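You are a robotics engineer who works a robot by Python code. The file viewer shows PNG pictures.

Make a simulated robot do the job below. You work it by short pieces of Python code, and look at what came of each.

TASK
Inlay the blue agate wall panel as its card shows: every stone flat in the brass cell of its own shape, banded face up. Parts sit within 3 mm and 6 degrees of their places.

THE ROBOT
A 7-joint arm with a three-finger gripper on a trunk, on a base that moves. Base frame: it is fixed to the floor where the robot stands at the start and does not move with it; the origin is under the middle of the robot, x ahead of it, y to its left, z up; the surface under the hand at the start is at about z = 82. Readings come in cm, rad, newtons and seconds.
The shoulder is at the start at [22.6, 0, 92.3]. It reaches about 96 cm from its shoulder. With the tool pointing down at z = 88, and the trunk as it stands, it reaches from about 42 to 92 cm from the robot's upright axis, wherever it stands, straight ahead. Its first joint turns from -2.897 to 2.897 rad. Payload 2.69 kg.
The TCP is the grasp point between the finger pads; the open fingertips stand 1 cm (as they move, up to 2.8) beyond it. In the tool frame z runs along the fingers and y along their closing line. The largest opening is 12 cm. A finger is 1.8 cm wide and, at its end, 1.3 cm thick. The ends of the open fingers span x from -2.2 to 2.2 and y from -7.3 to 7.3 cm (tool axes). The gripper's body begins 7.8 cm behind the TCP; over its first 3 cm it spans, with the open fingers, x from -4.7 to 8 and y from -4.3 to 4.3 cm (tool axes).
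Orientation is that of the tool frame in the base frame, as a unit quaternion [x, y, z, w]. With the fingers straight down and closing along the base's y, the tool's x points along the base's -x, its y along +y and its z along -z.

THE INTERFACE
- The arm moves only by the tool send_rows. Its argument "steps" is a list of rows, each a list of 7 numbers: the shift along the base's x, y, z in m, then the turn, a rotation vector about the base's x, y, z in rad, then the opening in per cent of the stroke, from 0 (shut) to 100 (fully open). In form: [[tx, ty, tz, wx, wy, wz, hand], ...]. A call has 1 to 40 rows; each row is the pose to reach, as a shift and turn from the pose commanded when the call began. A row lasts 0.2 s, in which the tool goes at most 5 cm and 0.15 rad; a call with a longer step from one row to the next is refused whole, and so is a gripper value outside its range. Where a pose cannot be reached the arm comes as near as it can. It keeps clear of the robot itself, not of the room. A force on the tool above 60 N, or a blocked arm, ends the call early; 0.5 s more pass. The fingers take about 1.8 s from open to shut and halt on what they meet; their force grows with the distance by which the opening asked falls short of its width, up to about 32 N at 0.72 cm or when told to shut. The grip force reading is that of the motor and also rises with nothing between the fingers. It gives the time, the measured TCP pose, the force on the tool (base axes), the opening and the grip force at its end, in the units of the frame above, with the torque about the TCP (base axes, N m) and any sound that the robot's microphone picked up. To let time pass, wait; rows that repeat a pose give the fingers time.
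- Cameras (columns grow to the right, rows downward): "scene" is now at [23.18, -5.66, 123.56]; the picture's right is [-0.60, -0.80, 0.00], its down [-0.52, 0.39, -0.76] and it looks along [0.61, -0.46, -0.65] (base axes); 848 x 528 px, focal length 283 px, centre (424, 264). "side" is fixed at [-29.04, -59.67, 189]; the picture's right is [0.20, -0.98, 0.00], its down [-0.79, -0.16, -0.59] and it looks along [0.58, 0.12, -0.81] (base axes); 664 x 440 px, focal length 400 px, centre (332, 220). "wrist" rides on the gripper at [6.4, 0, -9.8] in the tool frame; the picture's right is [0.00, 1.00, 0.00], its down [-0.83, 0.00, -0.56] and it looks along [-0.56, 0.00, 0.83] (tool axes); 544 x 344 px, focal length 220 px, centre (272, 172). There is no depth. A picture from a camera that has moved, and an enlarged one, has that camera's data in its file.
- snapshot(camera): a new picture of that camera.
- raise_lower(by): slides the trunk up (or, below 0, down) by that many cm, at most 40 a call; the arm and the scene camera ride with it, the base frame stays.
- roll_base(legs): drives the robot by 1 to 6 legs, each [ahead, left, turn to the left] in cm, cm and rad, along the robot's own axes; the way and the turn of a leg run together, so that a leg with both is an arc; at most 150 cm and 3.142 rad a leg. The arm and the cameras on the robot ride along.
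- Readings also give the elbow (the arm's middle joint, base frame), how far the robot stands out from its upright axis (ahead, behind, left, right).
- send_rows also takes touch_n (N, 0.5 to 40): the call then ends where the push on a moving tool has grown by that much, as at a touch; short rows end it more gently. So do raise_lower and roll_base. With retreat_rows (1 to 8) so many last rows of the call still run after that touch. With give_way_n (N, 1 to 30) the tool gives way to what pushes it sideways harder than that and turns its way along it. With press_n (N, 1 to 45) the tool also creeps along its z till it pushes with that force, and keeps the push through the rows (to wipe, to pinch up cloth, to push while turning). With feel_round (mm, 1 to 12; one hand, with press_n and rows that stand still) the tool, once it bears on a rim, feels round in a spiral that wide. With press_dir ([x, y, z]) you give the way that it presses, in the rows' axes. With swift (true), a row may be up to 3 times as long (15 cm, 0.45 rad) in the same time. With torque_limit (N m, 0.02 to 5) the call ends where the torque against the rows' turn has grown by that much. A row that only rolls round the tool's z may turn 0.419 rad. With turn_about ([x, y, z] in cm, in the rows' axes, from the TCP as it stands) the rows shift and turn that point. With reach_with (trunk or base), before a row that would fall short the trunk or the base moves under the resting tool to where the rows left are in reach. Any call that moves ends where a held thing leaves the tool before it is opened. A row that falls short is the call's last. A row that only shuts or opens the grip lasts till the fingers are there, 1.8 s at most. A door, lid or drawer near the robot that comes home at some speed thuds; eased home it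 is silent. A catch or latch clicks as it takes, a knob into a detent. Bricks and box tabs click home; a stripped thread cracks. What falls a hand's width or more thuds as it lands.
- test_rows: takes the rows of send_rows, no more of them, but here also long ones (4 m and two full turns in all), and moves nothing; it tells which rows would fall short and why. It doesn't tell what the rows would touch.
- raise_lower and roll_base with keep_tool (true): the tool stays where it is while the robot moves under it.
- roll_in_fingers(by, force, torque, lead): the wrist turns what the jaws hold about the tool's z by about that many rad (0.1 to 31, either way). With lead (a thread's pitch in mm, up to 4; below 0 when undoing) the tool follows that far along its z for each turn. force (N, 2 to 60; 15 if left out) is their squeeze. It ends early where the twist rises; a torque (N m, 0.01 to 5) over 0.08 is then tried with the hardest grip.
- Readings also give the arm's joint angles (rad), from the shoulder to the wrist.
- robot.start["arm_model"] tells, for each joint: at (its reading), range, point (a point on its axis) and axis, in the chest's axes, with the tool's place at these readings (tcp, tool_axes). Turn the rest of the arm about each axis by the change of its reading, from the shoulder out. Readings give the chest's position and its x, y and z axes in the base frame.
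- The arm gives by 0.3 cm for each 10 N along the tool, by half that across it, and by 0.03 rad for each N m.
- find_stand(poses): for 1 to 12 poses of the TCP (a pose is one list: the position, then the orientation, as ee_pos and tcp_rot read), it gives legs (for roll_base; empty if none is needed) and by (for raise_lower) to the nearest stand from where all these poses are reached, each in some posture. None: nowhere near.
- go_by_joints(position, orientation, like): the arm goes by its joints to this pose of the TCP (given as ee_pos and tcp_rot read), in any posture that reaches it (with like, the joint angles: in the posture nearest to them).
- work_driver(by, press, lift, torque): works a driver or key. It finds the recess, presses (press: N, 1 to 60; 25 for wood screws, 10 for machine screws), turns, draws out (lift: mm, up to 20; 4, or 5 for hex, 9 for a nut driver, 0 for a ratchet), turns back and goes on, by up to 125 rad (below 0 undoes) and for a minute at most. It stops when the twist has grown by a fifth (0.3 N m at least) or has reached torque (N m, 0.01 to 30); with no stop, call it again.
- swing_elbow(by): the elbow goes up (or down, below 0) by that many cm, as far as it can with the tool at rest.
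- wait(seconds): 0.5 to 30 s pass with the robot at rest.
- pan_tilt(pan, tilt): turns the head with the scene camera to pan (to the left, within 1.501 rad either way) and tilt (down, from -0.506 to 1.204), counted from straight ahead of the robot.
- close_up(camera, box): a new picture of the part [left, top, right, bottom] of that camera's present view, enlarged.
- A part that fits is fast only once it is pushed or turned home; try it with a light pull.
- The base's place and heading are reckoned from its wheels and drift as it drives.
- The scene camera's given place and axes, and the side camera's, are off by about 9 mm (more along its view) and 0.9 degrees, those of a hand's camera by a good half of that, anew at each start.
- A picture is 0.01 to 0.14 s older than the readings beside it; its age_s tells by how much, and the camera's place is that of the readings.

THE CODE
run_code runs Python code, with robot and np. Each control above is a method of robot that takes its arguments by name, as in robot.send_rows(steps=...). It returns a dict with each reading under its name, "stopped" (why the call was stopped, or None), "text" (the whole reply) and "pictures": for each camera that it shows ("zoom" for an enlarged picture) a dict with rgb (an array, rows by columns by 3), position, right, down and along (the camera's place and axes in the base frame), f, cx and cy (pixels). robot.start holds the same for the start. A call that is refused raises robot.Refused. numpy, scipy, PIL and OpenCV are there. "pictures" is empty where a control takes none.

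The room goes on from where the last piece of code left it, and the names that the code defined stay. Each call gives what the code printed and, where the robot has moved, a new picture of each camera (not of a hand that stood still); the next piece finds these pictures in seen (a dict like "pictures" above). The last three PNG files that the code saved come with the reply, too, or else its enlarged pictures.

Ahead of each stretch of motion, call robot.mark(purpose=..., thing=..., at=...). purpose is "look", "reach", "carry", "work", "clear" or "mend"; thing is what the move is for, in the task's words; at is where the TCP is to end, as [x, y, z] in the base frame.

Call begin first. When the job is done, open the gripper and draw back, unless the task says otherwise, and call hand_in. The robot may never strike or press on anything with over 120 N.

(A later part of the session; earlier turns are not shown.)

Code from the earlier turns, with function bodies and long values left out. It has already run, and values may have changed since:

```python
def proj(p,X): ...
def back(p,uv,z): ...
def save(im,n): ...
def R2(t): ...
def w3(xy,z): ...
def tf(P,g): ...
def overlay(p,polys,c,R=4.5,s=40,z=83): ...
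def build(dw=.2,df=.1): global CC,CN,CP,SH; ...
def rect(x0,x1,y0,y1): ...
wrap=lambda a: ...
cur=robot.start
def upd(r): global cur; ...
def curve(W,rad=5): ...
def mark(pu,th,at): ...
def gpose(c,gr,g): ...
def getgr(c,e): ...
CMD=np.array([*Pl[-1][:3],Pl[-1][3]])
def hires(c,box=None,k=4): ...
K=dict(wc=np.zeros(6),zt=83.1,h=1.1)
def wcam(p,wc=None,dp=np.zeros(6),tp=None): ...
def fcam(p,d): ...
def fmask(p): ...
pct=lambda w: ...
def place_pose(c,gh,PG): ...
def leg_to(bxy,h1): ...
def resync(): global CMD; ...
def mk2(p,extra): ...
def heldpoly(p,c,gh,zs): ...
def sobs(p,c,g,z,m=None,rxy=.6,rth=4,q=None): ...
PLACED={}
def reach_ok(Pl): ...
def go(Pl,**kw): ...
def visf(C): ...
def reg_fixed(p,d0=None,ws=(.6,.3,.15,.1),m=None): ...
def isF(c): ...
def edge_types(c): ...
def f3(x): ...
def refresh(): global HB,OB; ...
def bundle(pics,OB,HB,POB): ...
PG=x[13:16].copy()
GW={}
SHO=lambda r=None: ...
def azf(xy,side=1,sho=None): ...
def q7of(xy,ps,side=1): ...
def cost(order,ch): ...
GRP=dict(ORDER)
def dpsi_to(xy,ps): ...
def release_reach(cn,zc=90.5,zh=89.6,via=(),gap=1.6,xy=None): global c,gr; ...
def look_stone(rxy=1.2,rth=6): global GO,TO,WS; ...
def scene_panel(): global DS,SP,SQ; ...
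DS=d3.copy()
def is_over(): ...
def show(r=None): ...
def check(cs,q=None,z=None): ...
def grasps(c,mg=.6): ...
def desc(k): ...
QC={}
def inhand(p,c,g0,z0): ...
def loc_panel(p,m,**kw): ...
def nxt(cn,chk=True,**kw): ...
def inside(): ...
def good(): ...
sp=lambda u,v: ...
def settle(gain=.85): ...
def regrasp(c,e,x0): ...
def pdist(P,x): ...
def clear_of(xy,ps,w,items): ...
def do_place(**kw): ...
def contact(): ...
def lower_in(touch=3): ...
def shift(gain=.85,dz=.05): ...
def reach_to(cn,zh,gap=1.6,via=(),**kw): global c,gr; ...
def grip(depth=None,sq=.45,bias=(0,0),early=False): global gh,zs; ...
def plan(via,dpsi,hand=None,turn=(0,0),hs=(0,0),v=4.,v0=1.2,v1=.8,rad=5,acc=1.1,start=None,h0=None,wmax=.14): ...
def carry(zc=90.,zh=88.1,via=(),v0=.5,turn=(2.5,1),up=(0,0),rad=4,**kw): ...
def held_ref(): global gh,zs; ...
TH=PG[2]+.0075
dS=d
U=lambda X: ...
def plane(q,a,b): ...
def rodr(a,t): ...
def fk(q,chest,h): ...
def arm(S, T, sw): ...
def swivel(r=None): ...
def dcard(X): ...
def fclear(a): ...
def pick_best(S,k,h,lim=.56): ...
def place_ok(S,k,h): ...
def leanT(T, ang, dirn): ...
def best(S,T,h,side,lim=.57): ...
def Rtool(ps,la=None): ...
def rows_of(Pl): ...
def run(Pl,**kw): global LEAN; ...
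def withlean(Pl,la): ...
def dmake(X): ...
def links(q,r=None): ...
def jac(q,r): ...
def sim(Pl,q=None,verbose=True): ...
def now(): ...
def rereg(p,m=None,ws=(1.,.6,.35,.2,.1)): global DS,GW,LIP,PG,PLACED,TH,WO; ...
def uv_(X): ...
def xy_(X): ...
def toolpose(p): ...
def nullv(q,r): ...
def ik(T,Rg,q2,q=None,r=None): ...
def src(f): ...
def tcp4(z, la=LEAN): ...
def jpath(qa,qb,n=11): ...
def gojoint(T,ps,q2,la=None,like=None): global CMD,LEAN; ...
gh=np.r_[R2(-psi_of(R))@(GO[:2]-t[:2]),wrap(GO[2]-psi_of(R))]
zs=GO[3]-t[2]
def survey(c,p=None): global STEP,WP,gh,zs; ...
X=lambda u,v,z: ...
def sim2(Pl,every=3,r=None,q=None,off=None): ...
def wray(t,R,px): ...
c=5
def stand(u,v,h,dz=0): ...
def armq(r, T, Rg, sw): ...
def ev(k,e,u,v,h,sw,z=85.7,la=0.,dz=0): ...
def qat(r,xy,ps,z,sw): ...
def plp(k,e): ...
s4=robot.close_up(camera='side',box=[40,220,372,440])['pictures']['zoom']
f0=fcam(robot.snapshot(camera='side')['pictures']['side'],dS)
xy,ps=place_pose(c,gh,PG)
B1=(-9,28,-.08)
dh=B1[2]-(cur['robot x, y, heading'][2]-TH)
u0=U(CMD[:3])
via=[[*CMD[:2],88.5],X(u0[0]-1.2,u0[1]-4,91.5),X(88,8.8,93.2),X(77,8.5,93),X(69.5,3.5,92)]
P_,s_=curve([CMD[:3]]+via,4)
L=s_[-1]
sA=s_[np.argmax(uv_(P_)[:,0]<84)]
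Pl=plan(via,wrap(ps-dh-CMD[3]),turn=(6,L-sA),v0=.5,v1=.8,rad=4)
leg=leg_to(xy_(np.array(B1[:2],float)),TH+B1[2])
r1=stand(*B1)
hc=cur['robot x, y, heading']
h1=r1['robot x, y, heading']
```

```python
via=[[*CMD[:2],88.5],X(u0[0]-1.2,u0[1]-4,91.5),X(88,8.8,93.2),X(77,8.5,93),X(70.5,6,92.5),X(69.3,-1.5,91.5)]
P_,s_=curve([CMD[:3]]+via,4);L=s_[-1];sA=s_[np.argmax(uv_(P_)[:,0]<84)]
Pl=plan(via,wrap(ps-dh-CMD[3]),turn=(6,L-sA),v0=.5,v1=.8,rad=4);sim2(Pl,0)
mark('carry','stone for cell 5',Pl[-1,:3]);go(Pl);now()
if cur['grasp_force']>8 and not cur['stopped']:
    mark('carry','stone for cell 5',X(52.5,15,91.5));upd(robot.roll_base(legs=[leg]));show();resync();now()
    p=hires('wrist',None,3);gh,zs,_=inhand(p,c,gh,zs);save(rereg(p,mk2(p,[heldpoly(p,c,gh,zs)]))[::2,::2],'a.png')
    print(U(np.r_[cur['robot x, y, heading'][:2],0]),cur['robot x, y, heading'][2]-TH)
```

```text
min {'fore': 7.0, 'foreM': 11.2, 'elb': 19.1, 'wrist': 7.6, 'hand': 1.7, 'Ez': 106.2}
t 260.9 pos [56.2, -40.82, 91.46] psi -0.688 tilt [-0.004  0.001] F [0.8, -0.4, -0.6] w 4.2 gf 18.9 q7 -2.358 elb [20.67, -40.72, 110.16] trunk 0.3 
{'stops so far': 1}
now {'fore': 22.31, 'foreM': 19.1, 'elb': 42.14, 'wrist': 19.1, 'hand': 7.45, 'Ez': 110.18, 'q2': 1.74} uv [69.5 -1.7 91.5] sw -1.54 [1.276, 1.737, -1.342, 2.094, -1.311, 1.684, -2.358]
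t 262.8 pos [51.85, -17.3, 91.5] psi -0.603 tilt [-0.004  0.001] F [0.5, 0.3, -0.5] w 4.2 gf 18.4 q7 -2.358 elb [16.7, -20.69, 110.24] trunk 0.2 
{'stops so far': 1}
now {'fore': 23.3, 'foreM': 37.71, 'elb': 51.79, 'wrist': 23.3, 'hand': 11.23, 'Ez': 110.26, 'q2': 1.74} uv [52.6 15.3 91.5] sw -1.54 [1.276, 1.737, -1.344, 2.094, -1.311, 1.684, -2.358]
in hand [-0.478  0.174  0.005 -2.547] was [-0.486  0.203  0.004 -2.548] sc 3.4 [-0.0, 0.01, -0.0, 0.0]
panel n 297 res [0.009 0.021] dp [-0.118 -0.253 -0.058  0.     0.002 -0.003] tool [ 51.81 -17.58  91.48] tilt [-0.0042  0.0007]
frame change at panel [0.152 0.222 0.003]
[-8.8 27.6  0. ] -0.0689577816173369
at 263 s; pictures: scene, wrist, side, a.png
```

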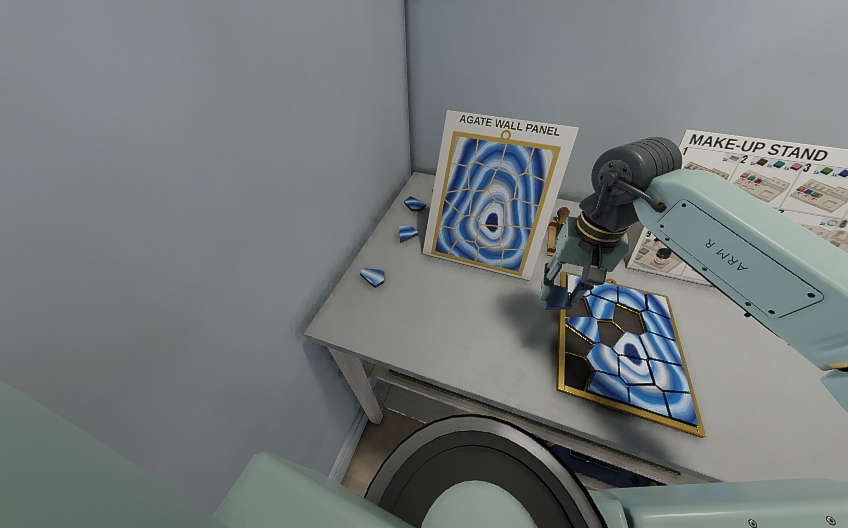

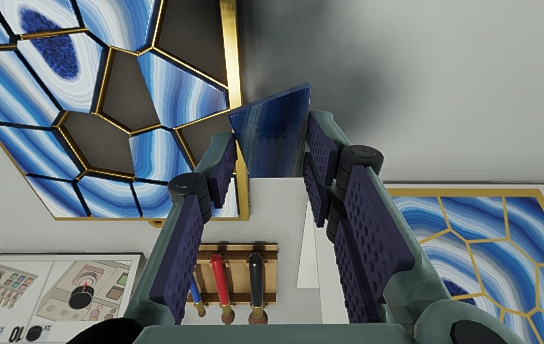

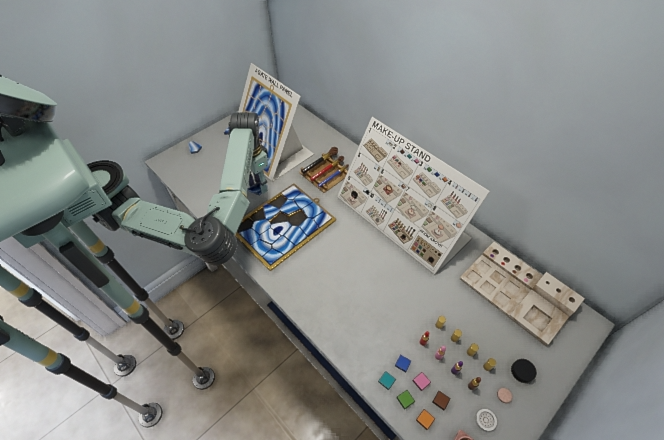

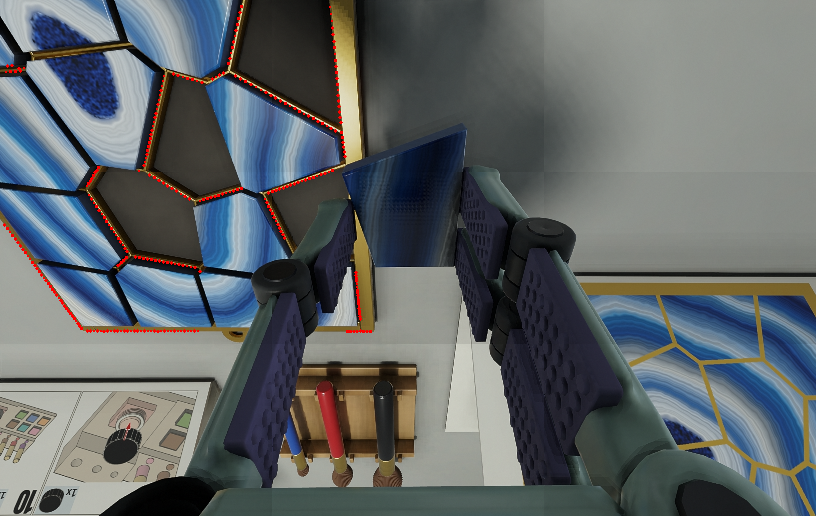

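```python
OFF=toolpose(p)[0][:2]-CMD[:2];print(OFF,CMD)
xy,ps=place_pose(c,gh,PG);xy=xy-OFF;mark('carry','stone for cell 5',[*xy,88.1])
go(plan([[*xy,89.8],[*xy,88.1]],wrap(ps-CMD[3]),v0=.8,v1=.4,rad=3))
survey(c);print('dev',(STEP['t'][:2]-CMD[:2]).round(2),QC)
if good():
    TIPO=1.;lower_in();TIPO=.87;survey(c);print('dev',(STEP['t'][:2]-CMD[:2]).round(2),STEP['tip'],QC)
```

```text
[-0.04760104 -0.08731174] [ 51.98086006 -17.23579604  91.53058548  -0.60302366]
t 264.4 pos [51.35, -23.9, 88.0] psi -0.609 tilt [-0.002  0.001] F [0.7, 0.0, 0.5] w 4.2 gf 18.3 q7 -2.524 elb [15.57, -20.7, 108.01] trunk 0.2 
{'stops so far': 1}
in hand [-4.920e-01  1.980e-01  2.000e-03 -2.528e+00] was [-0.478  0.174  0.005 -2.547] sc 2.6 [-0.0, 0.01, -0.0, 0.0]
panel n 256 res [0.005 0.02 ] dp [-0.052  0.08  -0.054 -0.     0.002  0.006] tool [ 51.44 -23.79  87.96] tilt [-0.0042 -0.0007]
step [ 0.14  -0.047] -0.0024 stone top 85.44
dev [-0.18 -0.06] {'sc': np.float64(2.6226469687786955), 'e': np.float64(0.011955721307403083), 'dz': np.float64(0.018747583462069173), 'n': 256, 'pe': np.float64(0.011160574615040653)}
over True entry 86.82 end 86.88
t 265.8 pos [51.5, -23.93, 86.75] psi -0.611 tilt [0. 0.] F [-0.6, 0.1, -1.1] w 4.2 gf 18.5 q7 -2.522 elb [15.61, -21.06, 107.55] trunk 0.2 
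{'stops so far': 1}
in hand [-5.010e-01  1.860e-01  2.000e-03 -2.471e+00] was [-4.920e-01  1.980e-01  2.000e-03 -2.528e+00] sc 3.0 [0.0, 0.02, -0.0, 0.0]
panel n 217 res [0.005 0.018] dp [-0.036  0.096 -0.035 -0.     0.004  0.001] tool [ 51.48 -23.84  86.77] tilt [-0.0049 -0.0007]
step [0.118 0.01 ] 0.003 stone top 84.30
dev [-0.28 -0.07] 83.98043301254533 {'sc': np.float64(2.9812645900244505), 'e': np.float64(0.012097689137001353), 'dz': np.float64(0.0576567050127017), 'n': 217, 'pe': np.float64(0.010562375685974783)}
at 266 s; pictures: scene, wrist, side, a.png
```

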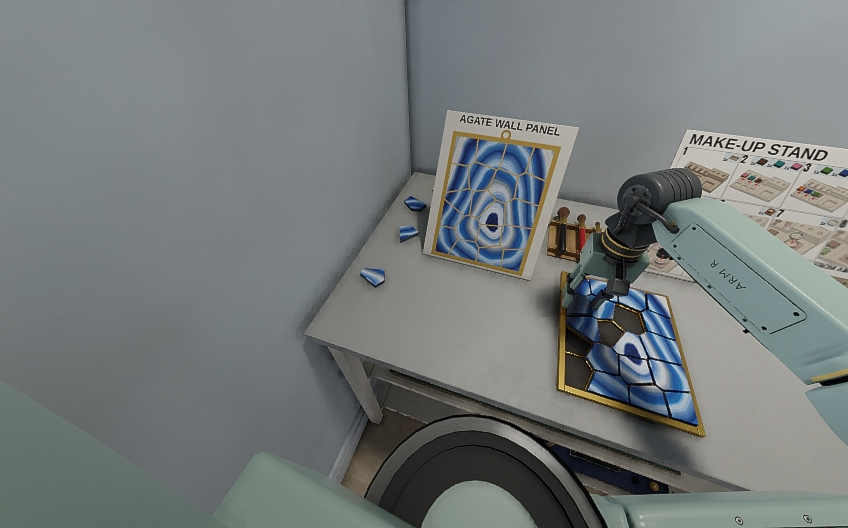

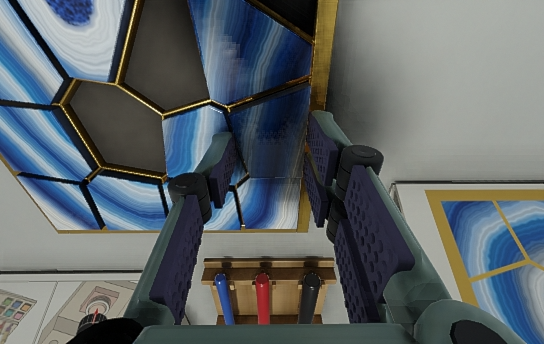

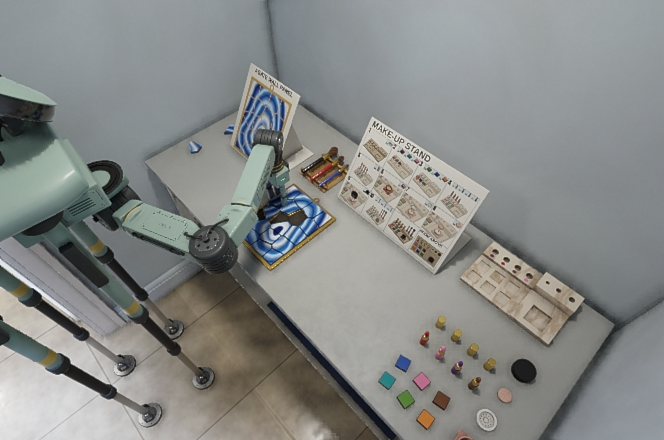

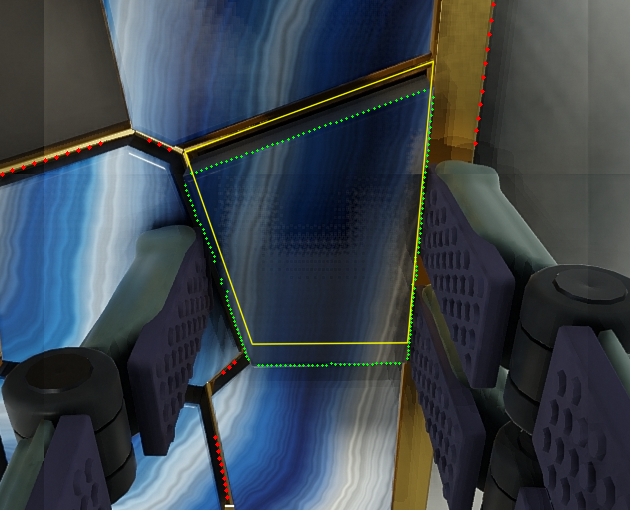

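```python
shift(gain=.85,dz=-.1);print('dev',(STEP['t'][:2]-CMD[:2]).round(2),STEP['tip'],QC,cur['force'])
```

```text
t 266.3 pos [51.72, -23.95, 86.67] psi -0.611 tilt [-0.003 -0.001] F [0.1, -0.1, -1.2] w 4.2 gf 18.6 q7 -2.52 elb [15.77, -20.68, 106.91] trunk 0.2 
{'stops so far': 1}
in hand [-5.040e-01  1.880e-01  1.000e-03 -2.478e+00] was [-5.010e-01  1.860e-01  2.000e-03 -2.471e+00] sc 2.9 [-0.0, 0.02, -0.03, 0.0]
panel n 213 res [0.005 0.016] dp [-0.109  0.072 -0.016  0.     0.003 -0.001] tool [ 51.67 -23.83  86.68] tilt [-0.0058 -0.0003]
step [-0.068 -0.009] 0.0047 stone top 84.20
dev [-0.19 -0.06] 83.8853984776629 {'sc': np.float64(2.85167116706486), 'e': np.float64(0.020534173024562764), 'dz': np.float64(-0.007387823843188368), 'n': 213, 'pe': np.float64(0.009098871469453635)} [0.1, -0.1, -1.2]
at 266 s; pictures: scene, wrist, side, a.png
```

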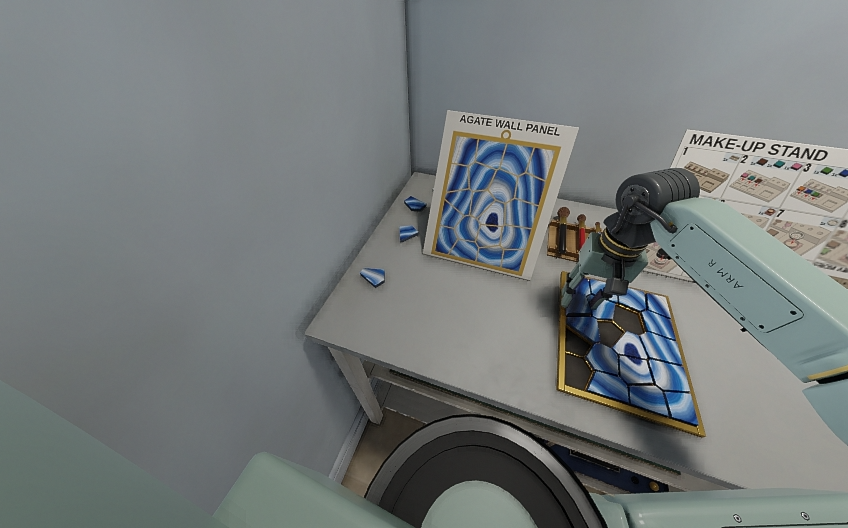

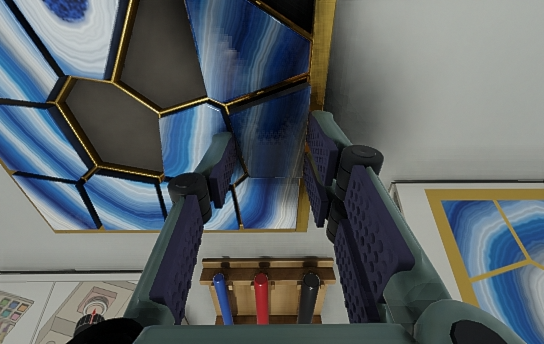

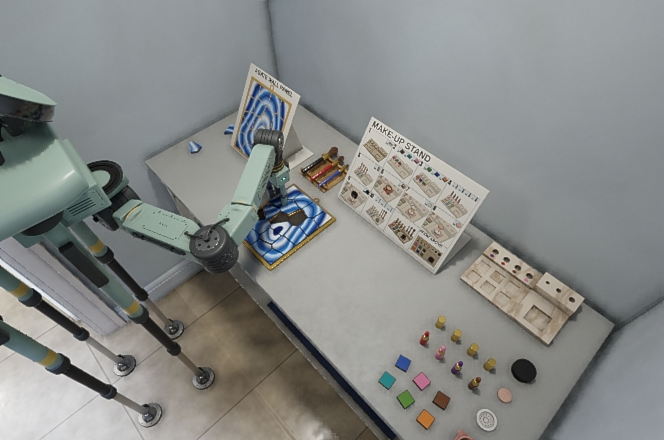

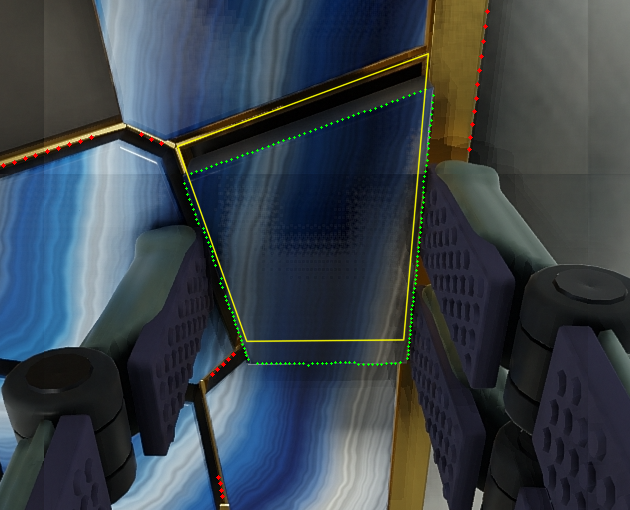

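```python
GRP[10]=getgr(10,1);OFF=np.array([-.15,-.06])
p_,ps_=gpose(10,GRP[10],GW[10]);print(dpsi_to(p_,ps_))
P1=plan([[*CMD[:2],90.5],[*p_,90.6],[*p_,89.6]],dpsi_to(p_,ps_),turn=(2.5,.5));sim2(P1,4)
release_reach(10,gap=1.5);now();im=look_stone()
def scene_panel(ws=(.6,.3,.15,.1)):
    global SQ,SP,DS
    p0=robot.snapshot(camera='scene')['pictures']['scene'];u=proj(fcam(p0,DS),w3(tf(rect(-14.5,14.5,-11.5,11.5),PG),83))
    SP=hires('scene',[*(u.min(0)-3),*(u.max(0)+4)],5);SQ,d=reg_fixed(SP,DS,ws=ws);return SQ
save(np.hstack([im]+check([4,5])),'a.png')
```

```text
1.1494662518909449
3 [54.9 19.2 90.5] {'fore': 20.7, 'foreM': 37.6, 'elb': 47.7, 'wrist': 20.7, 'hand': 8.7, 'Ez': 109.7} [ 1.15  1.72 -1.37  2.07 -1.34  1.67 -2.45]
7 [52.7 34.7 90.6] {'fore': 22.7, 'foreM': 40.0, 'elb': 36.9, 'wrist': 22.7, 'hand': 9.4, 'Ez': 110.4} [ 0.8   1.74 -1.37  2.13 -1.32  1.65 -2.54]
11 [50.5 49.7 90.6] {'fore': 23.6, 'foreM': 37.3, 'elb': 26.4, 'wrist': 12.2, 'hand': 6.1, 'Ez': 110.9} [ 0.38  1.76 -1.41  2.   -1.33  1.64 -2.66]
13 [50.1 52.9 89.6] {'fore': 22.4, 'foreM': 37.7, 'elb': 25.0, 'wrist': 9.1, 'hand': 3.0, 'Ez': 110.6} [ 0.29  1.76 -1.44  1.96 -1.35  1.62 -2.67]
min {'fore': 20.5, 'foreM': 31.2, 'elb': 25.0, 'wrist': 9.1, 'hand': 3.0, 'Ez': 108.2}
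t 266.9 pos [51.71, -23.96, 86.68] psi -0.611 tilt [-0.002  0.001] F [-0.6, 0.2, -0.2] w 4.78 gf 0.0 q7 -2.52 elb [15.77, -20.68, 106.91] trunk 0.2 
{'stops so far': 1}
t 271.0 pos [71.07, 15.36, 89.45] psi 0.545 tilt [ 0.002 -0.001] F [0.6, -0.3, -0.7] w 5.93 gf 0.0 q7 -2.667 elb [49.13, -13.28, 110.35] trunk 0.2 
{'stops so far': 1}
now {'fore': 22.22, 'foreM': 37.63, 'elb': 24.84, 'wrist': 9.05, 'hand': 3.01, 'Ez': 110.37, 'q2': 1.75} uv [50.2 52.8 89.4] sw -1.49 [0.293, 1.749, -1.438, 1.963, -1.358, 1.625, -2.667]
stone 10 [71.229 16.003  4.247 83.108] map [71.04 16.06  4.25] sc 3.4 [0.01, -0.0, -0.0, 0.0, -0.0]
reg [-0.394  0.327  0.214  0.001 -0.001 -0.002] 228 [0.001 0.004]
placed 4 off [-0.03 -0.07] deg 0.3 sc 2.9 grow 0.004 [0.01, -0.0, 0.0, -0.01]
placed 5 off [0.23 0.47] deg -6.3 sc 0.6 grow 0.000 [-0.0, 0.0, None, None]
at 271 s; pictures: scene, wrist, side, a.png
```

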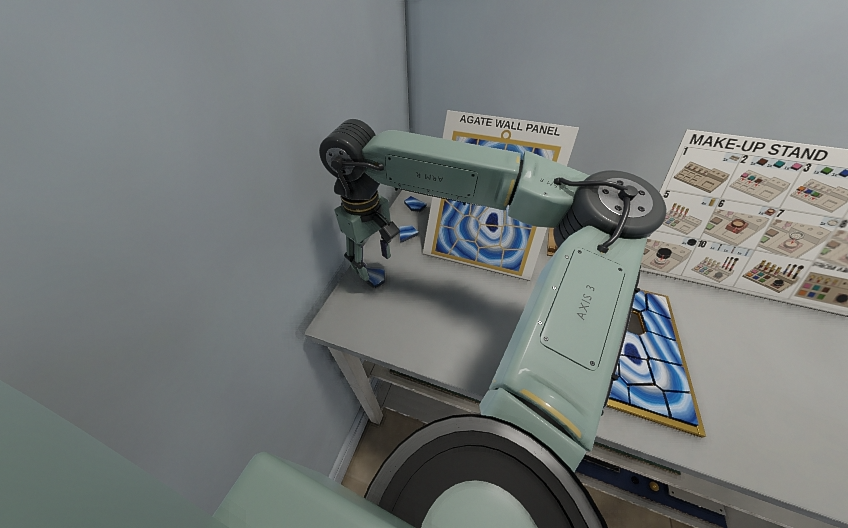

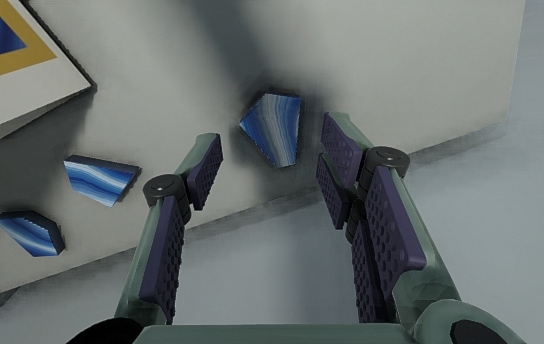

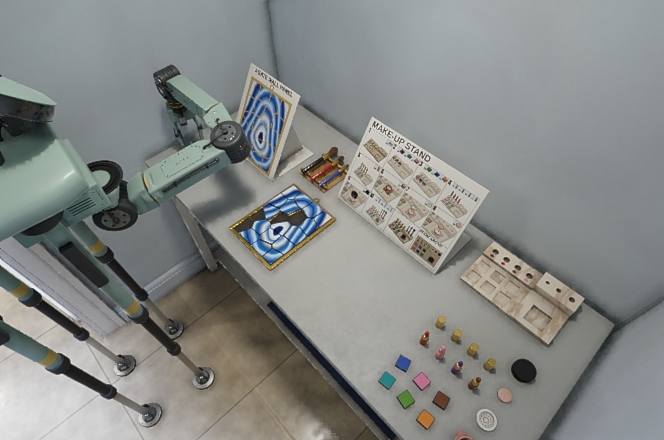

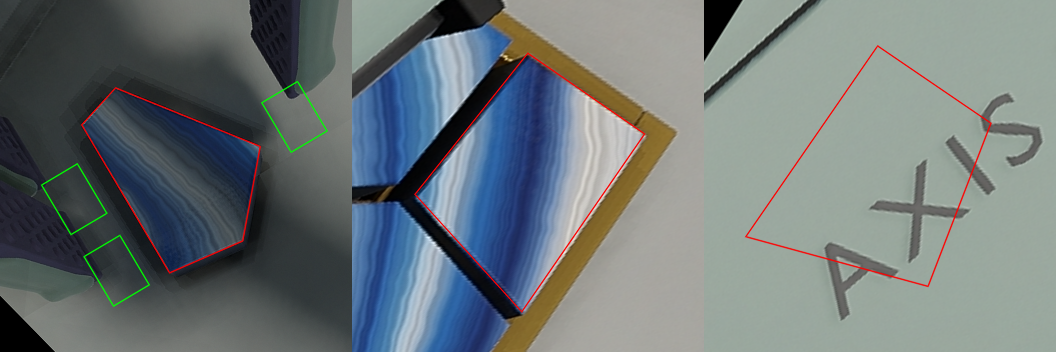

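```python
s3=robot.close_up(camera='side',box=[225,175,345,275])['pictures']['zoom'];save(s3['rgb'],'b.png')
p=hires('wrist',[0,120,182,290],3);q=wcam(p);ims=[]
for k in(13,17):
    o=sobs(p,k,GW[k],K['zt'],fmask(p),1.2,6);print(k,o['g'].round(2),GW[k].round(2),round(o['sc'],1),o['per']);ims.append(overlay(q,[(tf(SH[k],o['g']),(255,0,0))],o['g'],5.5,32,K['zt']))
    if o['sc']>2.5 and k==13: GW[k]=o['g'].copy()
save(np.hstack(ims),'a.png')
grip(depth=.22);held_ref();now()
```

```text
13 [83.54  5.2   1.89] [83.43  5.37  1.9 ] 3.9 [-0.01, 0.02, -0.0, 0.01]
17 [94.97  0.16  3.78] [94.96  0.39  3.79] 3.3 [0.01, -0.02, 0.02, -0.05, -0.0]
step [ 0.24 -0.01] 85.82
t 273.4 pos [71.38, 15.44, 85.65] psi 0.537 tilt [ 0.002 -0.001] F [-0.4, 0.4, 0.1] w 4.45 gf 16.0 q7 -2.658 elb [49.49, -13.43, 108.53] trunk 0.2 
{'stops so far': 1}
in hand [ 0.179  0.496  3.716 -2.583] was [ 0.3    0.509  3.711 -2.561] sc 2.9 [0.0, -0.0, -0.01, 0.01, -0.01]
now {'fore': 20.87, 'foreM': 36.54, 'elb': 23.66, 'wrist': 8.87, 'hand': 2.82, 'Ez': 108.56, 'q2': 1.71} uv [50.4 53.  85.6] sw -1.49 [0.288, 1.705, -1.508, 1.972, -1.426, 1.578, -2.658]
at 273 s; pictures: scene, wrist, side, b.png, a.png
```

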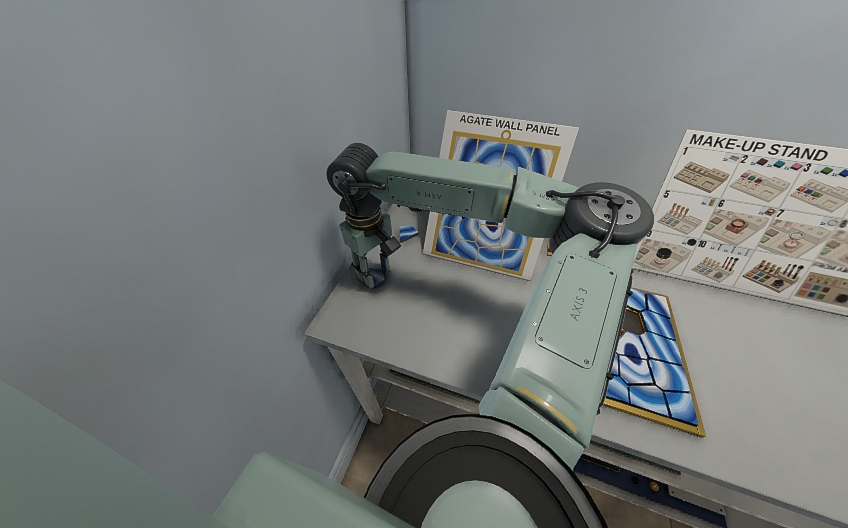

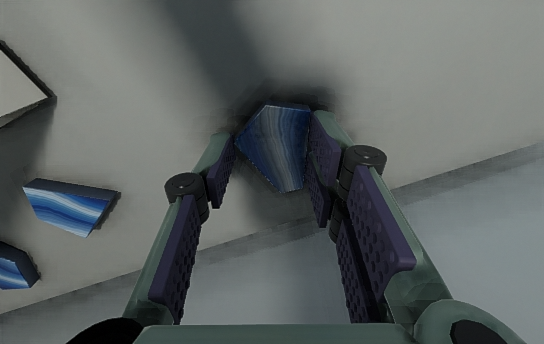

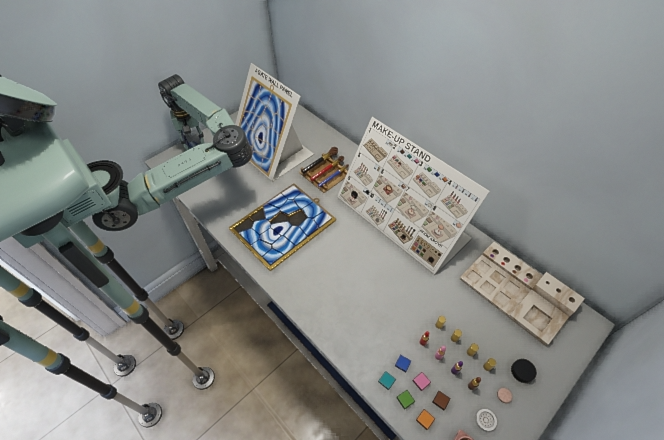

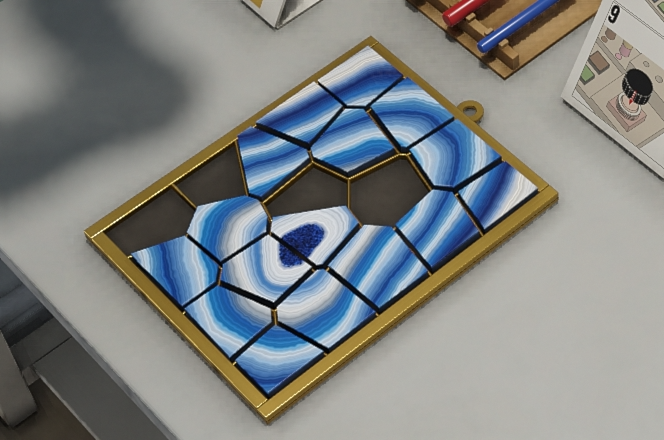

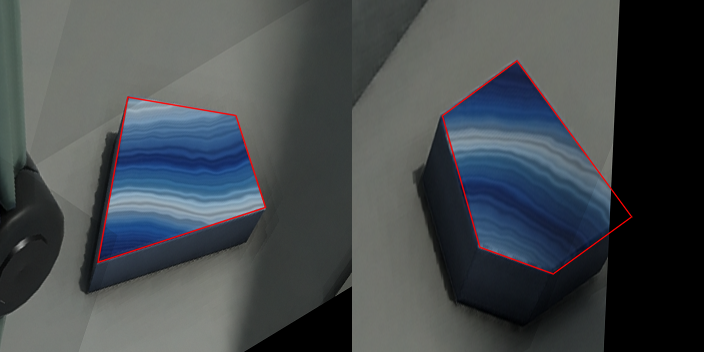

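```python
xy,ps=place_pose(c,gh,PG);xy=xy-OFF;dp=dpsi_to(xy,ps)
Pl=plan([[*CMD[:2],90],[*xy,90],[*xy,88.1]],dp,turn=(1.6,.4),v0=.6,v1=.5,rad=4,wmax=.147);print(dp,len(Pl),abs(np.diff(Pl[:,3])).max())
sim2(Pl,5)
assert len(Pl)<=40
mark('carry','stone for cell 10',[*xy,88.1]);go(Pl)
assert cur['grasp_force']>8
survey(c);dv=STEP['t'][:2]-CMD[:2];print('dev',dv.round(2),QC);STEP['d']=STEP['d']+.55*np.clip(dv-OFF,-.2,.2)
if good():
    TIPO=.95;lower_in();TIPO=.87;survey(c);print('dev',(STEP['t'][:2]-CMD[:2]).round(2),STEP['tip'],QC)
```

```text
-4.853273899324067 36 0.14485442137585647
4 [50.5 46.6 90. ] {'fore': 24.3, 'foreM': 37.5, 'elb': 28.6, 'wrist': 15.3, 'hand': 9.1, 'Ez': 111.5} [ 0.48  1.78 -1.42  2.06 -1.32  1.6  -2.22]
9 [50.7 39.2 90. ] {'fore': 24.1, 'foreM': 40.7, 'elb': 35.4, 'wrist': 22.7, 'hand': 11.8, 'Ez': 113.3} [ 0.71  1.83 -1.42  2.15 -1.27  1.55 -1.64]
14 [50.9 32.8 90. ] {'fore': 23.9, 'foreM': 43.8, 'elb': 42.3, 'wrist': 23.9, 'hand': 10.6, 'Ez': 115.3} [ 0.9   1.89 -1.44  2.2  -1.23  1.49 -1.07]
19 [51.1 26.7 90. ] {'fore': 23.7, 'foreM': 43.9, 'elb': 48.7, 'wrist': 23.7, 'hand': 12.2, 'Ez': 117.6} [ 1.08  1.96 -1.47  2.21 -1.19  1.42 -0.53]
24 [51.3 20.5 90. ] {'fore': 23.6, 'foreM': 40.7, 'elb': 54.0, 'wrist': 23.6, 'hand': 10.2, 'Ez': 119.4} [ 1.24  2.02 -1.5   2.19 -1.16  1.37 -0.  ]
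29 [51.5 13.4 90. ] {'fore': 24.0, 'foreM': 37.1, 'elb': 57.9, 'wrist': 24.0, 'hand': 8.9, 'Ez': 119.5} [ 1.38  2.03 -1.53  2.13 -1.16  1.36  0.52]
34 [51.8  4.3 89. ] {'fore': 26.9, 'foreM': 33.6, 'elb': 60.7, 'wrist': 26.9, 'hand': 16.3, 'Ez': 118.8} [ 1.49  2.01 -1.61  2.01 -1.18  1.36  0.95]
35 [51.8  4.1 88.1] {'fore': 26.6, 'foreM': 33.1, 'elb': 60.6, 'wrist': 26.6, 'hand': 16.2, 'Ez': 118.5} [ 1.48  2.01 -1.63  2.01 -1.19  1.34  0.98]
min {'fore': 21.2, 'foreM': 33.1, 'elb': 24.0, 'wrist': 8.9, 'hand': 2.8, 'Ez': 109.0}
t 281.2 pos [45.01, -25.84, 88.21] psi 1.962 tilt [ 0.003 -0.002] F [-0.2, -0.1, -0.3] w 4.45 gf 14.9 q7 1.025 elb [10.13, -17.22, 114.2] trunk 0.2 
{'stops so far': 1}
in hand [ 0.178  0.493  3.708 -2.583] was [ 0.179  0.496  3.716 -2.583] sc 2.4 [0.0, 0.0, -0.0, 0.0, -0.0]
panel n 329 res [0.005 0.027] dp [-0.002  0.001  0.02  -0.001 -0.     0.005] tool [ 45.06 -25.96  88.18] tilt [ 0.002  -0.0033]
step [-0.153  0.115] 0.0034 stone top 85.59
dev [-0.01 -0.16] {'sc': np.float64(2.377008449851404), 'e': np.float64(0.020550533296326237), 'dz': np.float64(0.00013504046363488342), 'n': 329, 'pe': np.float64(0.014639305376364924)}
over True entry 86.66 end 86.61
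t 282.7 pos [45.01, -25.93, 86.61] psi 1.968 tilt [ 0.001 -0.003] F [-0.1, -1.2, 1.7] w 4.45 gf 15.8 q7 1.025 elb [10.23, -17.12, 113.51] trunk 0.2 
{'stops so far': 1}
in hand [ 0.177  0.49   3.711 -2.572] was [ 0.178  0.493  3.708 -2.583] sc 3.4 [-0.01, 0.0, -0.0, -0.0, 0.0]
panel n 307 res [0.007 0.025] dp [ 0.028  0.074 -0.037 -0.    -0.002  0.002] tool [ 44.99 -25.91  86.62] tilt [ 0.0021 -0.0025]
step [-0.092  0.067] -0.0013 stone top 84.05
dev [ 0.   -0.18] 83.83831628023654 {'sc': np.float64(3.3964429512632828), 'e': np.float64(0.008106724859105865), 'dz': np.float64(0.010972808999536454), 'n': 307, 'pe': np.float64(0.013484879932631614)}
at 283 s; pictures: scene, wrist, side, a.png
```

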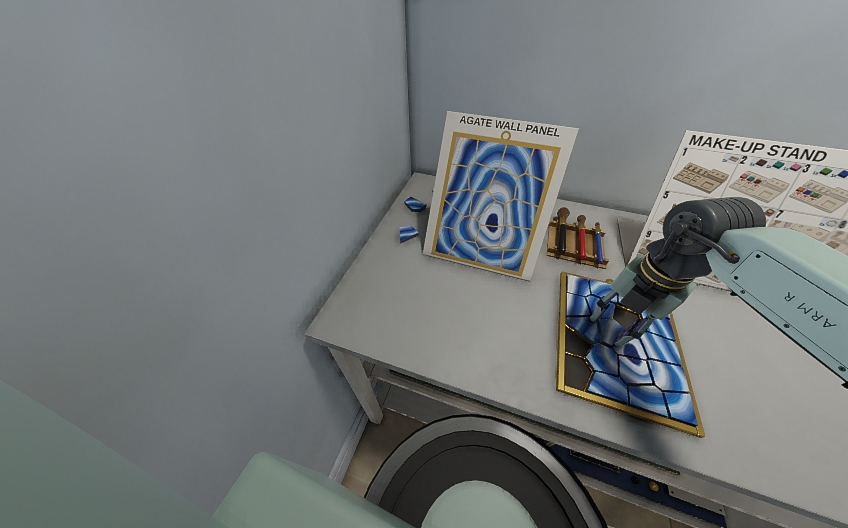

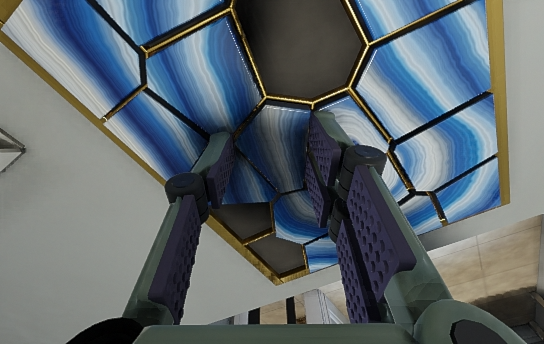

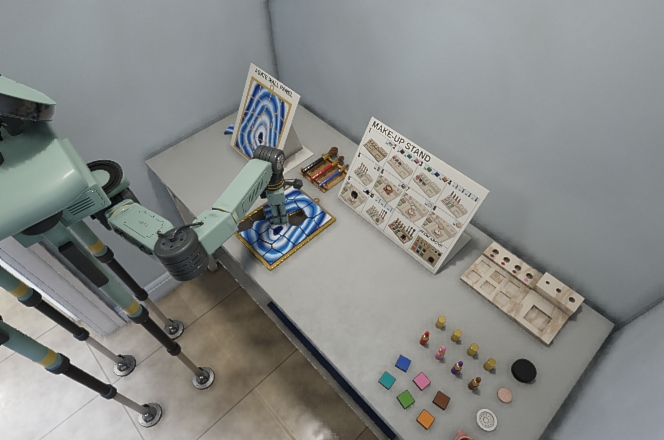

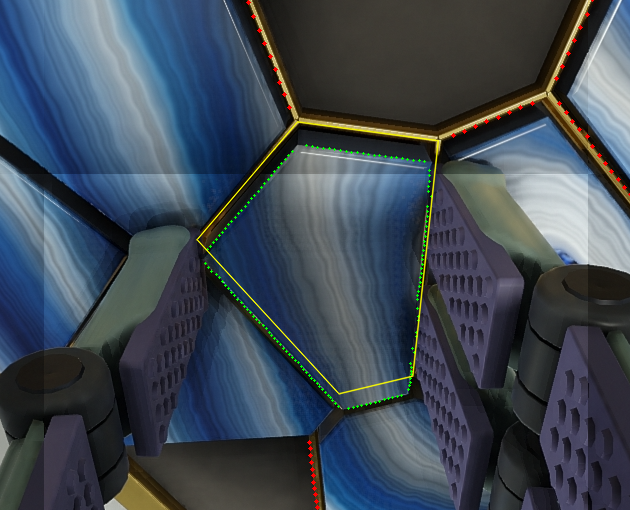

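```python
shift(gain=.7,dz=.04);print('dev',(STEP['t'][:2]-CMD[:2]).round(2),STEP['tip'],QC,cur['force'])
```

```text
t 283.1 pos [44.79, -25.85, 86.69] psi 1.972 tilt [ 0.002 -0.001] F [0.7, 0.1, 0.6] w 4.45 gf 15.6 q7 1.025 elb [9.85, -16.76, 113.59] trunk 0.2 
{'stops so far': 1}
in hand [ 0.18   0.487  3.71  -2.576] was [ 0.177  0.49   3.711 -2.572] sc 3.4 [-0.01, 0.01, 0.0, -0.0, 0.0]
panel n 308 res [0.008 0.022] dp [ 0.057 -0.002 -0.07  -0.    -0.001  0.001] tool [ 44.86 -25.85  86.6 ] tilt [ 0.0023 -0.0026]
step [0.039 0.003] -0.0012 stone top 84.03
dev [-0.07 -0.16] 83.82322743531718 {'sc': np.float64(3.412150607528048), 'e': np.float64(0.007929759261295655), 'dz': np.float64(-0.0040672108065340495), 'n': 308, 'pe': np.float64(0.012701084062857065)} [0.7, 0.1, 0.6]
at 283 s; pictures: scene, wrist, side, a.png
```

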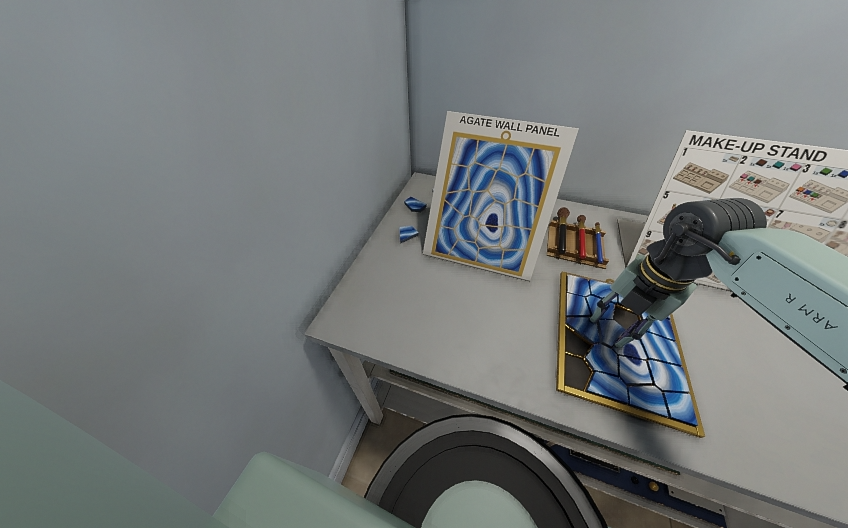

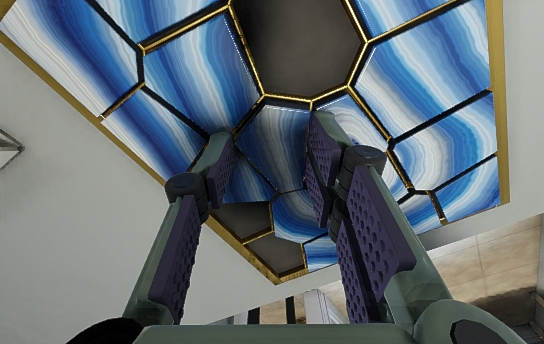

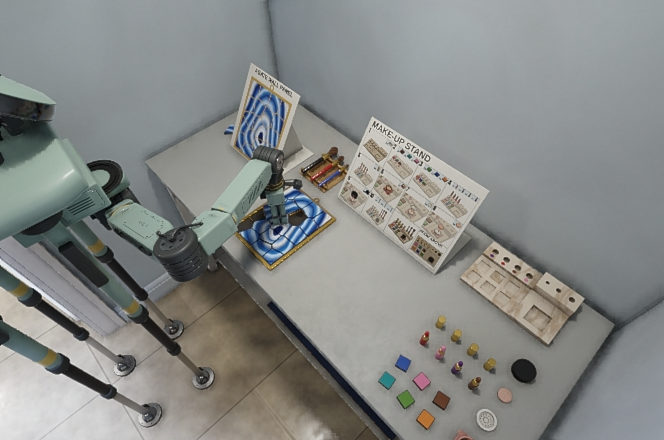

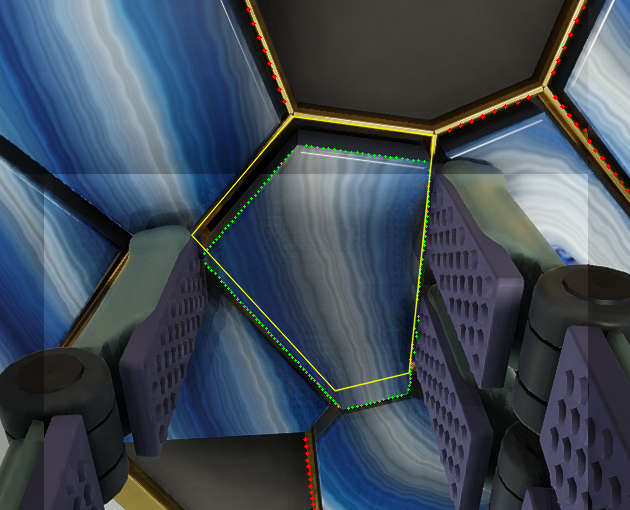

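```python
for t_,ps_,px in(((71.12,15.40,89.5),.545,(96,88)),((71.38,15.44,85.65),.537,(55,97))): print('card corner',U(wray(np.array(t_),Rtool(ps_,0.),px)))
def handpts(w):
    P=[]
    for sg,xs in((-1,(-.95,.95)),(1,(-2.25,2.25))):
        for x_ in xs:
            P+=[(x_,sg*(w/2+1.3),2.6),(x_,sg*(w/2+1.5),0),(x_,sg*(w/2+2.1),-1.5),(x_,sg*(w/2+2.1),-2.8),(x_,sg*((w/2+2+3.9)/2),-5.2),(x_,sg*3.9,-7.8)]
    for z_ in(-7.8,-10.5,-13):
        P+=[(x_,y_,z_) for x_ in(-2.4,2.4) for y_ in(-4.3,4.3)]
    P+=[(-4.7,y_,z_) for y_ in(-1.9,1.9) for z_ in(-8.5,-13)]+[(x_,y_,z_) for x_ in(6,9.3) for y_ in(-1.7,1.7) for z_ in(-8.5,-13)]
    P+=[(4*np.cos(a),4*np.sin(a),z_) for a in np.arange(8)*np.pi/4 for z_ in(-15,-19)]
    return np.array(P)
def hclear(row,w):
    H=uv_(row[:3]+handpts(w)@Rtool(row[3],row[5] if len(row)>5 else 0.).T);return dcard(H).min(),62.1-H[:,1].max(),98.2-H[:,0].max()
GRP[13]=g=getgr(13,2);p_,ps_=gpose(13,g,GW[13]);print(U(np.r_[p_,0]))
for z in(91,89.5,88,86.5,85.7): print(z,np.round(hclear(np.r_[p_,z,ps_],g['w']+1.3),1))
st=CMD.copy();u_=U(np.r_[p_,0]);via=[[*st[:2],90.5],X(56.5,u_[1]+1.5,90.5),X(u_[0]-1,u_[1]+.6,90.3),[*p_,89.4]]
dp=dpsi_to(p_,ps_);h0=pct(cur['grip_width']+.6)
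P1=plan(via,dp,hand=pct(g['w']+1.3),turn=(2.5,9),hs=(2,10),v0=.5,v1=.5,h0=h0,rad=6);print(dp,len(P1));sim2(P1,4)
print(np.array([np.r_[U(r_[:3]),hclear(r_,g['w']+1.3)] for r_ in P1[6:]]).round(1));print(robot.test_rows(steps=rows_of(P1))['text'])
```

```text
card corner [60.8 45.4 82. ]
card corner [60.5 45.3 82. ]
[66.2 50.9  0. ]
91 [ 0.6  5.6 26.9]
89.5 [ 1.1  5.6 26.9]
88 [ 1.2  5.6 26.9]
86.5 [ 1.5  5.6 26.9]
85.7 [ 1.3  5.6 26.9]
4.139597823379983 36
3 [52.1  9.3 90.5] {'fore': 25.1, 'foreM': 35.2, 'elb': 57.8, 'wrist': 25.1, 'hand': 12.4, 'Ez': 114.9} [ 1.42  1.88 -1.47  2.06 -1.25  1.52  0.87]
7 [52.8 16.  90.5] {'fore': 22.7, 'foreM': 37.4, 'elb': 53.5, 'wrist': 22.7, 'hand': 7.7, 'Ez': 113.9} [ 1.28  1.84 -1.43  2.11 -1.27  1.55  0.52]
11 [53.4 21.5 90.5] {'fore': 22.0, 'foreM': 39.8, 'elb': 48.9, 'wrist': 22.0, 'hand': 8.4, 'Ez': 112.7} [ 1.15  1.81 -1.41  2.13 -1.28  1.58  0.12]
15 [53.9 26.6 90.5] {'fore': 21.6, 'foreM': 40.8, 'elb': 44.0, 'wrist': 21.6, 'hand': 9.2, 'Ez': 111.5} [ 1.01  1.77 -1.39  2.12 -1.31  1.62 -0.29]
19 [54.4 31.7 90.5] {'fore': 21.1, 'foreM': 40.0, 'elb': 38.9, 'wrist': 21.1, 'hand': 8.5, 'Ez': 110.4} [ 0.87  1.74 -1.38  2.09 -1.33  1.65 -0.72]
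23 [54.9 36.9 90.5] {'fore': 20.7, 'foreM': 38.0, 'elb': 33.8, 'wrist': 20.7, 'hand': 7.3, 'Ez': 109.5} [ 0.71  1.71 -1.38  2.04 -1.35  1.68 -1.17]
27 [55.5 42.9 90.5] {'fore': 20.1, 'foreM': 35.6, 'elb': 28.6, 'wrist': 19.4, 'hand': 7.9, 'Ez': 108.7} [ 0.54  1.69 -1.38  1.95 -1.38  1.7  -1.63]
31 [57.5 50.9 90.5] {'fore': 18.8, 'foreM': 35.7, 'elb': 23.7, 'wrist': 11.4, 'hand': 5.6, 'Ez': 108.3} [ 0.31  1.68 -1.4   1.76 -1.43  1.72 -2.14]
35 [66.2 50.9 89.4] {'fore': 11.5, 'foreM': 36.1, 'elb': 22.6, 'wrist': 11.4, 'hand': 3.6, 'Ez': 107.7} [ 0.22  1.67 -1.44  1.45 -1.49  1.71 -2.39]
min {'fore': 11.5, 'foreM': 33.0, 'elb': 22.6, 'wrist': 10.3, 'hand': 3.6, 'Ez': 107.7}
[[52.7 14.5 90.5  7.5 42.4 36.1]
 [52.8 16.  90.5  7.2 40.9 36. ]
 [53.  17.4 90.5  6.9 39.5 36. ]
 [53.1 18.8 90.5  6.3 37.1 36.2]
 [53.2 20.2 90.5  5.4 34.8 36.6]
 [53.4 21.5 90.5  5.  32.7 37.2]
 [53.5 22.8 90.5  4.8 30.8 37.8]
 [53.6 24.1 90.5  4.6 29.  38.7]
 [53.8 25.4 90.5  4.5 27.4 38.8]
 [53.9 26.6 90.5  4.5 26.  38.8]
 [54.  27.9 90.5  4.6 24.8 38.8]
 [54.1 29.1 90.5  4.5 23.6 38.8]
 [54.3 30.4 90.5  4.2 22.3 38.4]
 [54.4 31.7 90.5  4.  21.1 38.2]
 [54.5 32.9 90.5  3.8 20.1 38. ]
 [54.7 34.2 90.5  3.8 19.2 38. ]
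 [54.8 35.6 90.5  3.8 18.5 38.1]
 [54.9 36.9 90.5  3.8 17.9 38.2]
 [55.1 38.3 90.5  4.  17.4 38.1]
 [55.2 39.7 90.5  4.2 16.7 37.9]
 [55.4 41.3 90.5  4.4 15.2 37.8]
 [55.5 42.9 90.5  5.  13.8 37.7]
 [55.7 44.6 90.5  6.3 12.3 37.8]
 [55.9 46.4 90.5  5.6 10.2 37.4]
 [56.3 48.6 90.5  4.8  8.  36.9]
 [57.5 50.9 90.5  3.8  5.6 35.6]
 [60.7 52.  90.4  3.1  4.5 32.5]
 [63.6 51.6 90.2  1.6  4.9 29.5]
 [65.5 51.2 89.9  0.9  5.3 27.6]
 [66.2 50.9 89.4  1.1  5.6 26.9]]
every row is in reach
at 283 s; pictures: scene, wrist, side
```

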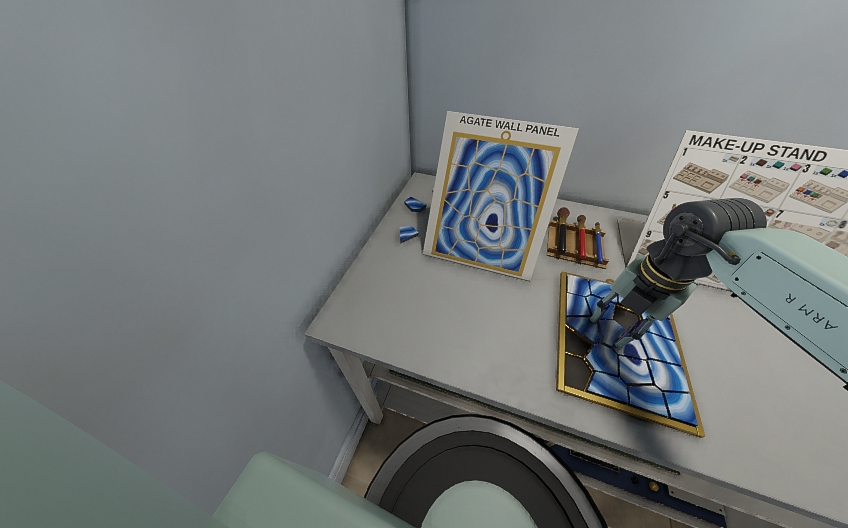

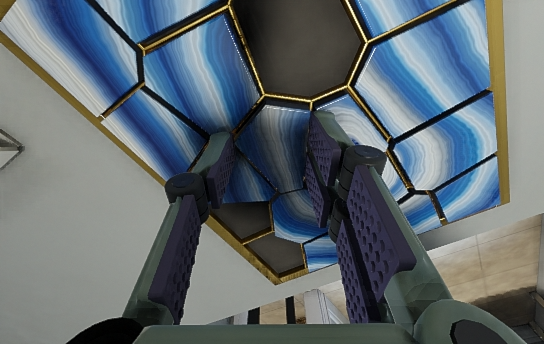

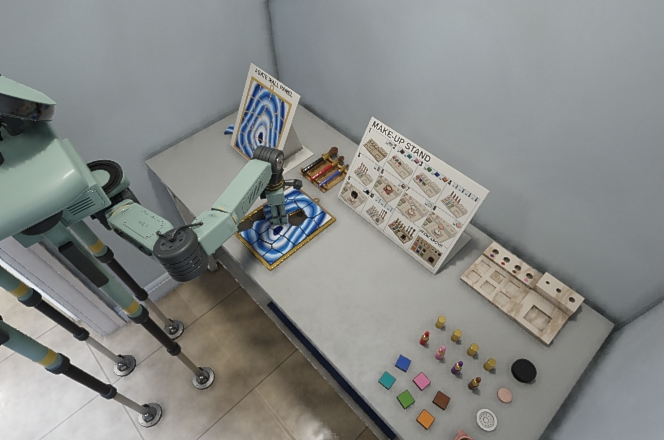

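```python
ph=xy_(u_[:2]+[0,.9])
via=[[*st[:2],90.5],X(55.5,u_[1]+2.,90.5),X(u_[0]-1,u_[1]+1.3,89.6),[*ph,88.9]]
P1=plan(via,dp,hand=pct(g['w']+1.3),turn=(2.5,9),hs=(2,10),v0=.5,v1=.5,h0=h0,rad=6);print(len(P1),np.array([hclear(r_,g['w']+1.3) for r_ in P1]).min(0).round(1))
reach_ok(P1);mark('clear','stone for cell 10',[*st[:2],90.5]);run(np.array([np.r_[st,h0]]));PLACED[10]=np.r_[tf(CC[10],PG),PG[2]]
c=13;gr=g;mark('reach','stone for cell 13',[*ph,88.9]);run(P1);now()
im=look_stone();save(im,'a.png')
s3=robot.close_up(camera='side',box=[225,175,345,275])['pictures']['zoom'];save(s3['rgb'],'b.png')
s4=robot.close_up(camera='scene',box=[350,150,510,270])['pictures']['zoom'];save(s4['rgb'],'c.png')
```

```text
36 [ 1.8  3.9 26.9]
t 283.7 pos [44.79, -25.83, 86.64] psi 1.968 tilt [-0.001 -0.004] F [0.9, 0.0, 1.6] w 5.07 gf 0.0 q7 1.025 elb [9.94, -17.26, 113.33] trunk 0.2 
{'stops so far': 1}
t 291.4 pos [83.82, 5.13, 88.71] psi -0.176 tilt [-0.004 -0.002] F [0.3, 1.3, 0.0] w 6.13 gf 0.1 q7 -2.391 elb [51.92, -11.39, 107.35] trunk 0.2 
{'stops so far': 1}
now {'fore': 11.18, 'foreM': 36.38, 'elb': 22.22, 'wrist': 10.26, 'hand': 4.23, 'Ez': 107.53, 'q2': 1.67} uv [66.5 51.5 88.7] sw -1.59 [0.194, 1.672, -1.461, 1.424, -1.484, 1.698, -2.391]
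stone 13 [83.586  5.129  1.886 83.119] map [83.54  5.2   1.89] sc 3.7 [-0.0, 0.01, -0.0, 0.01]
at 291 s; pictures: scene, wrist, side, a.png, b.png, c.png
```

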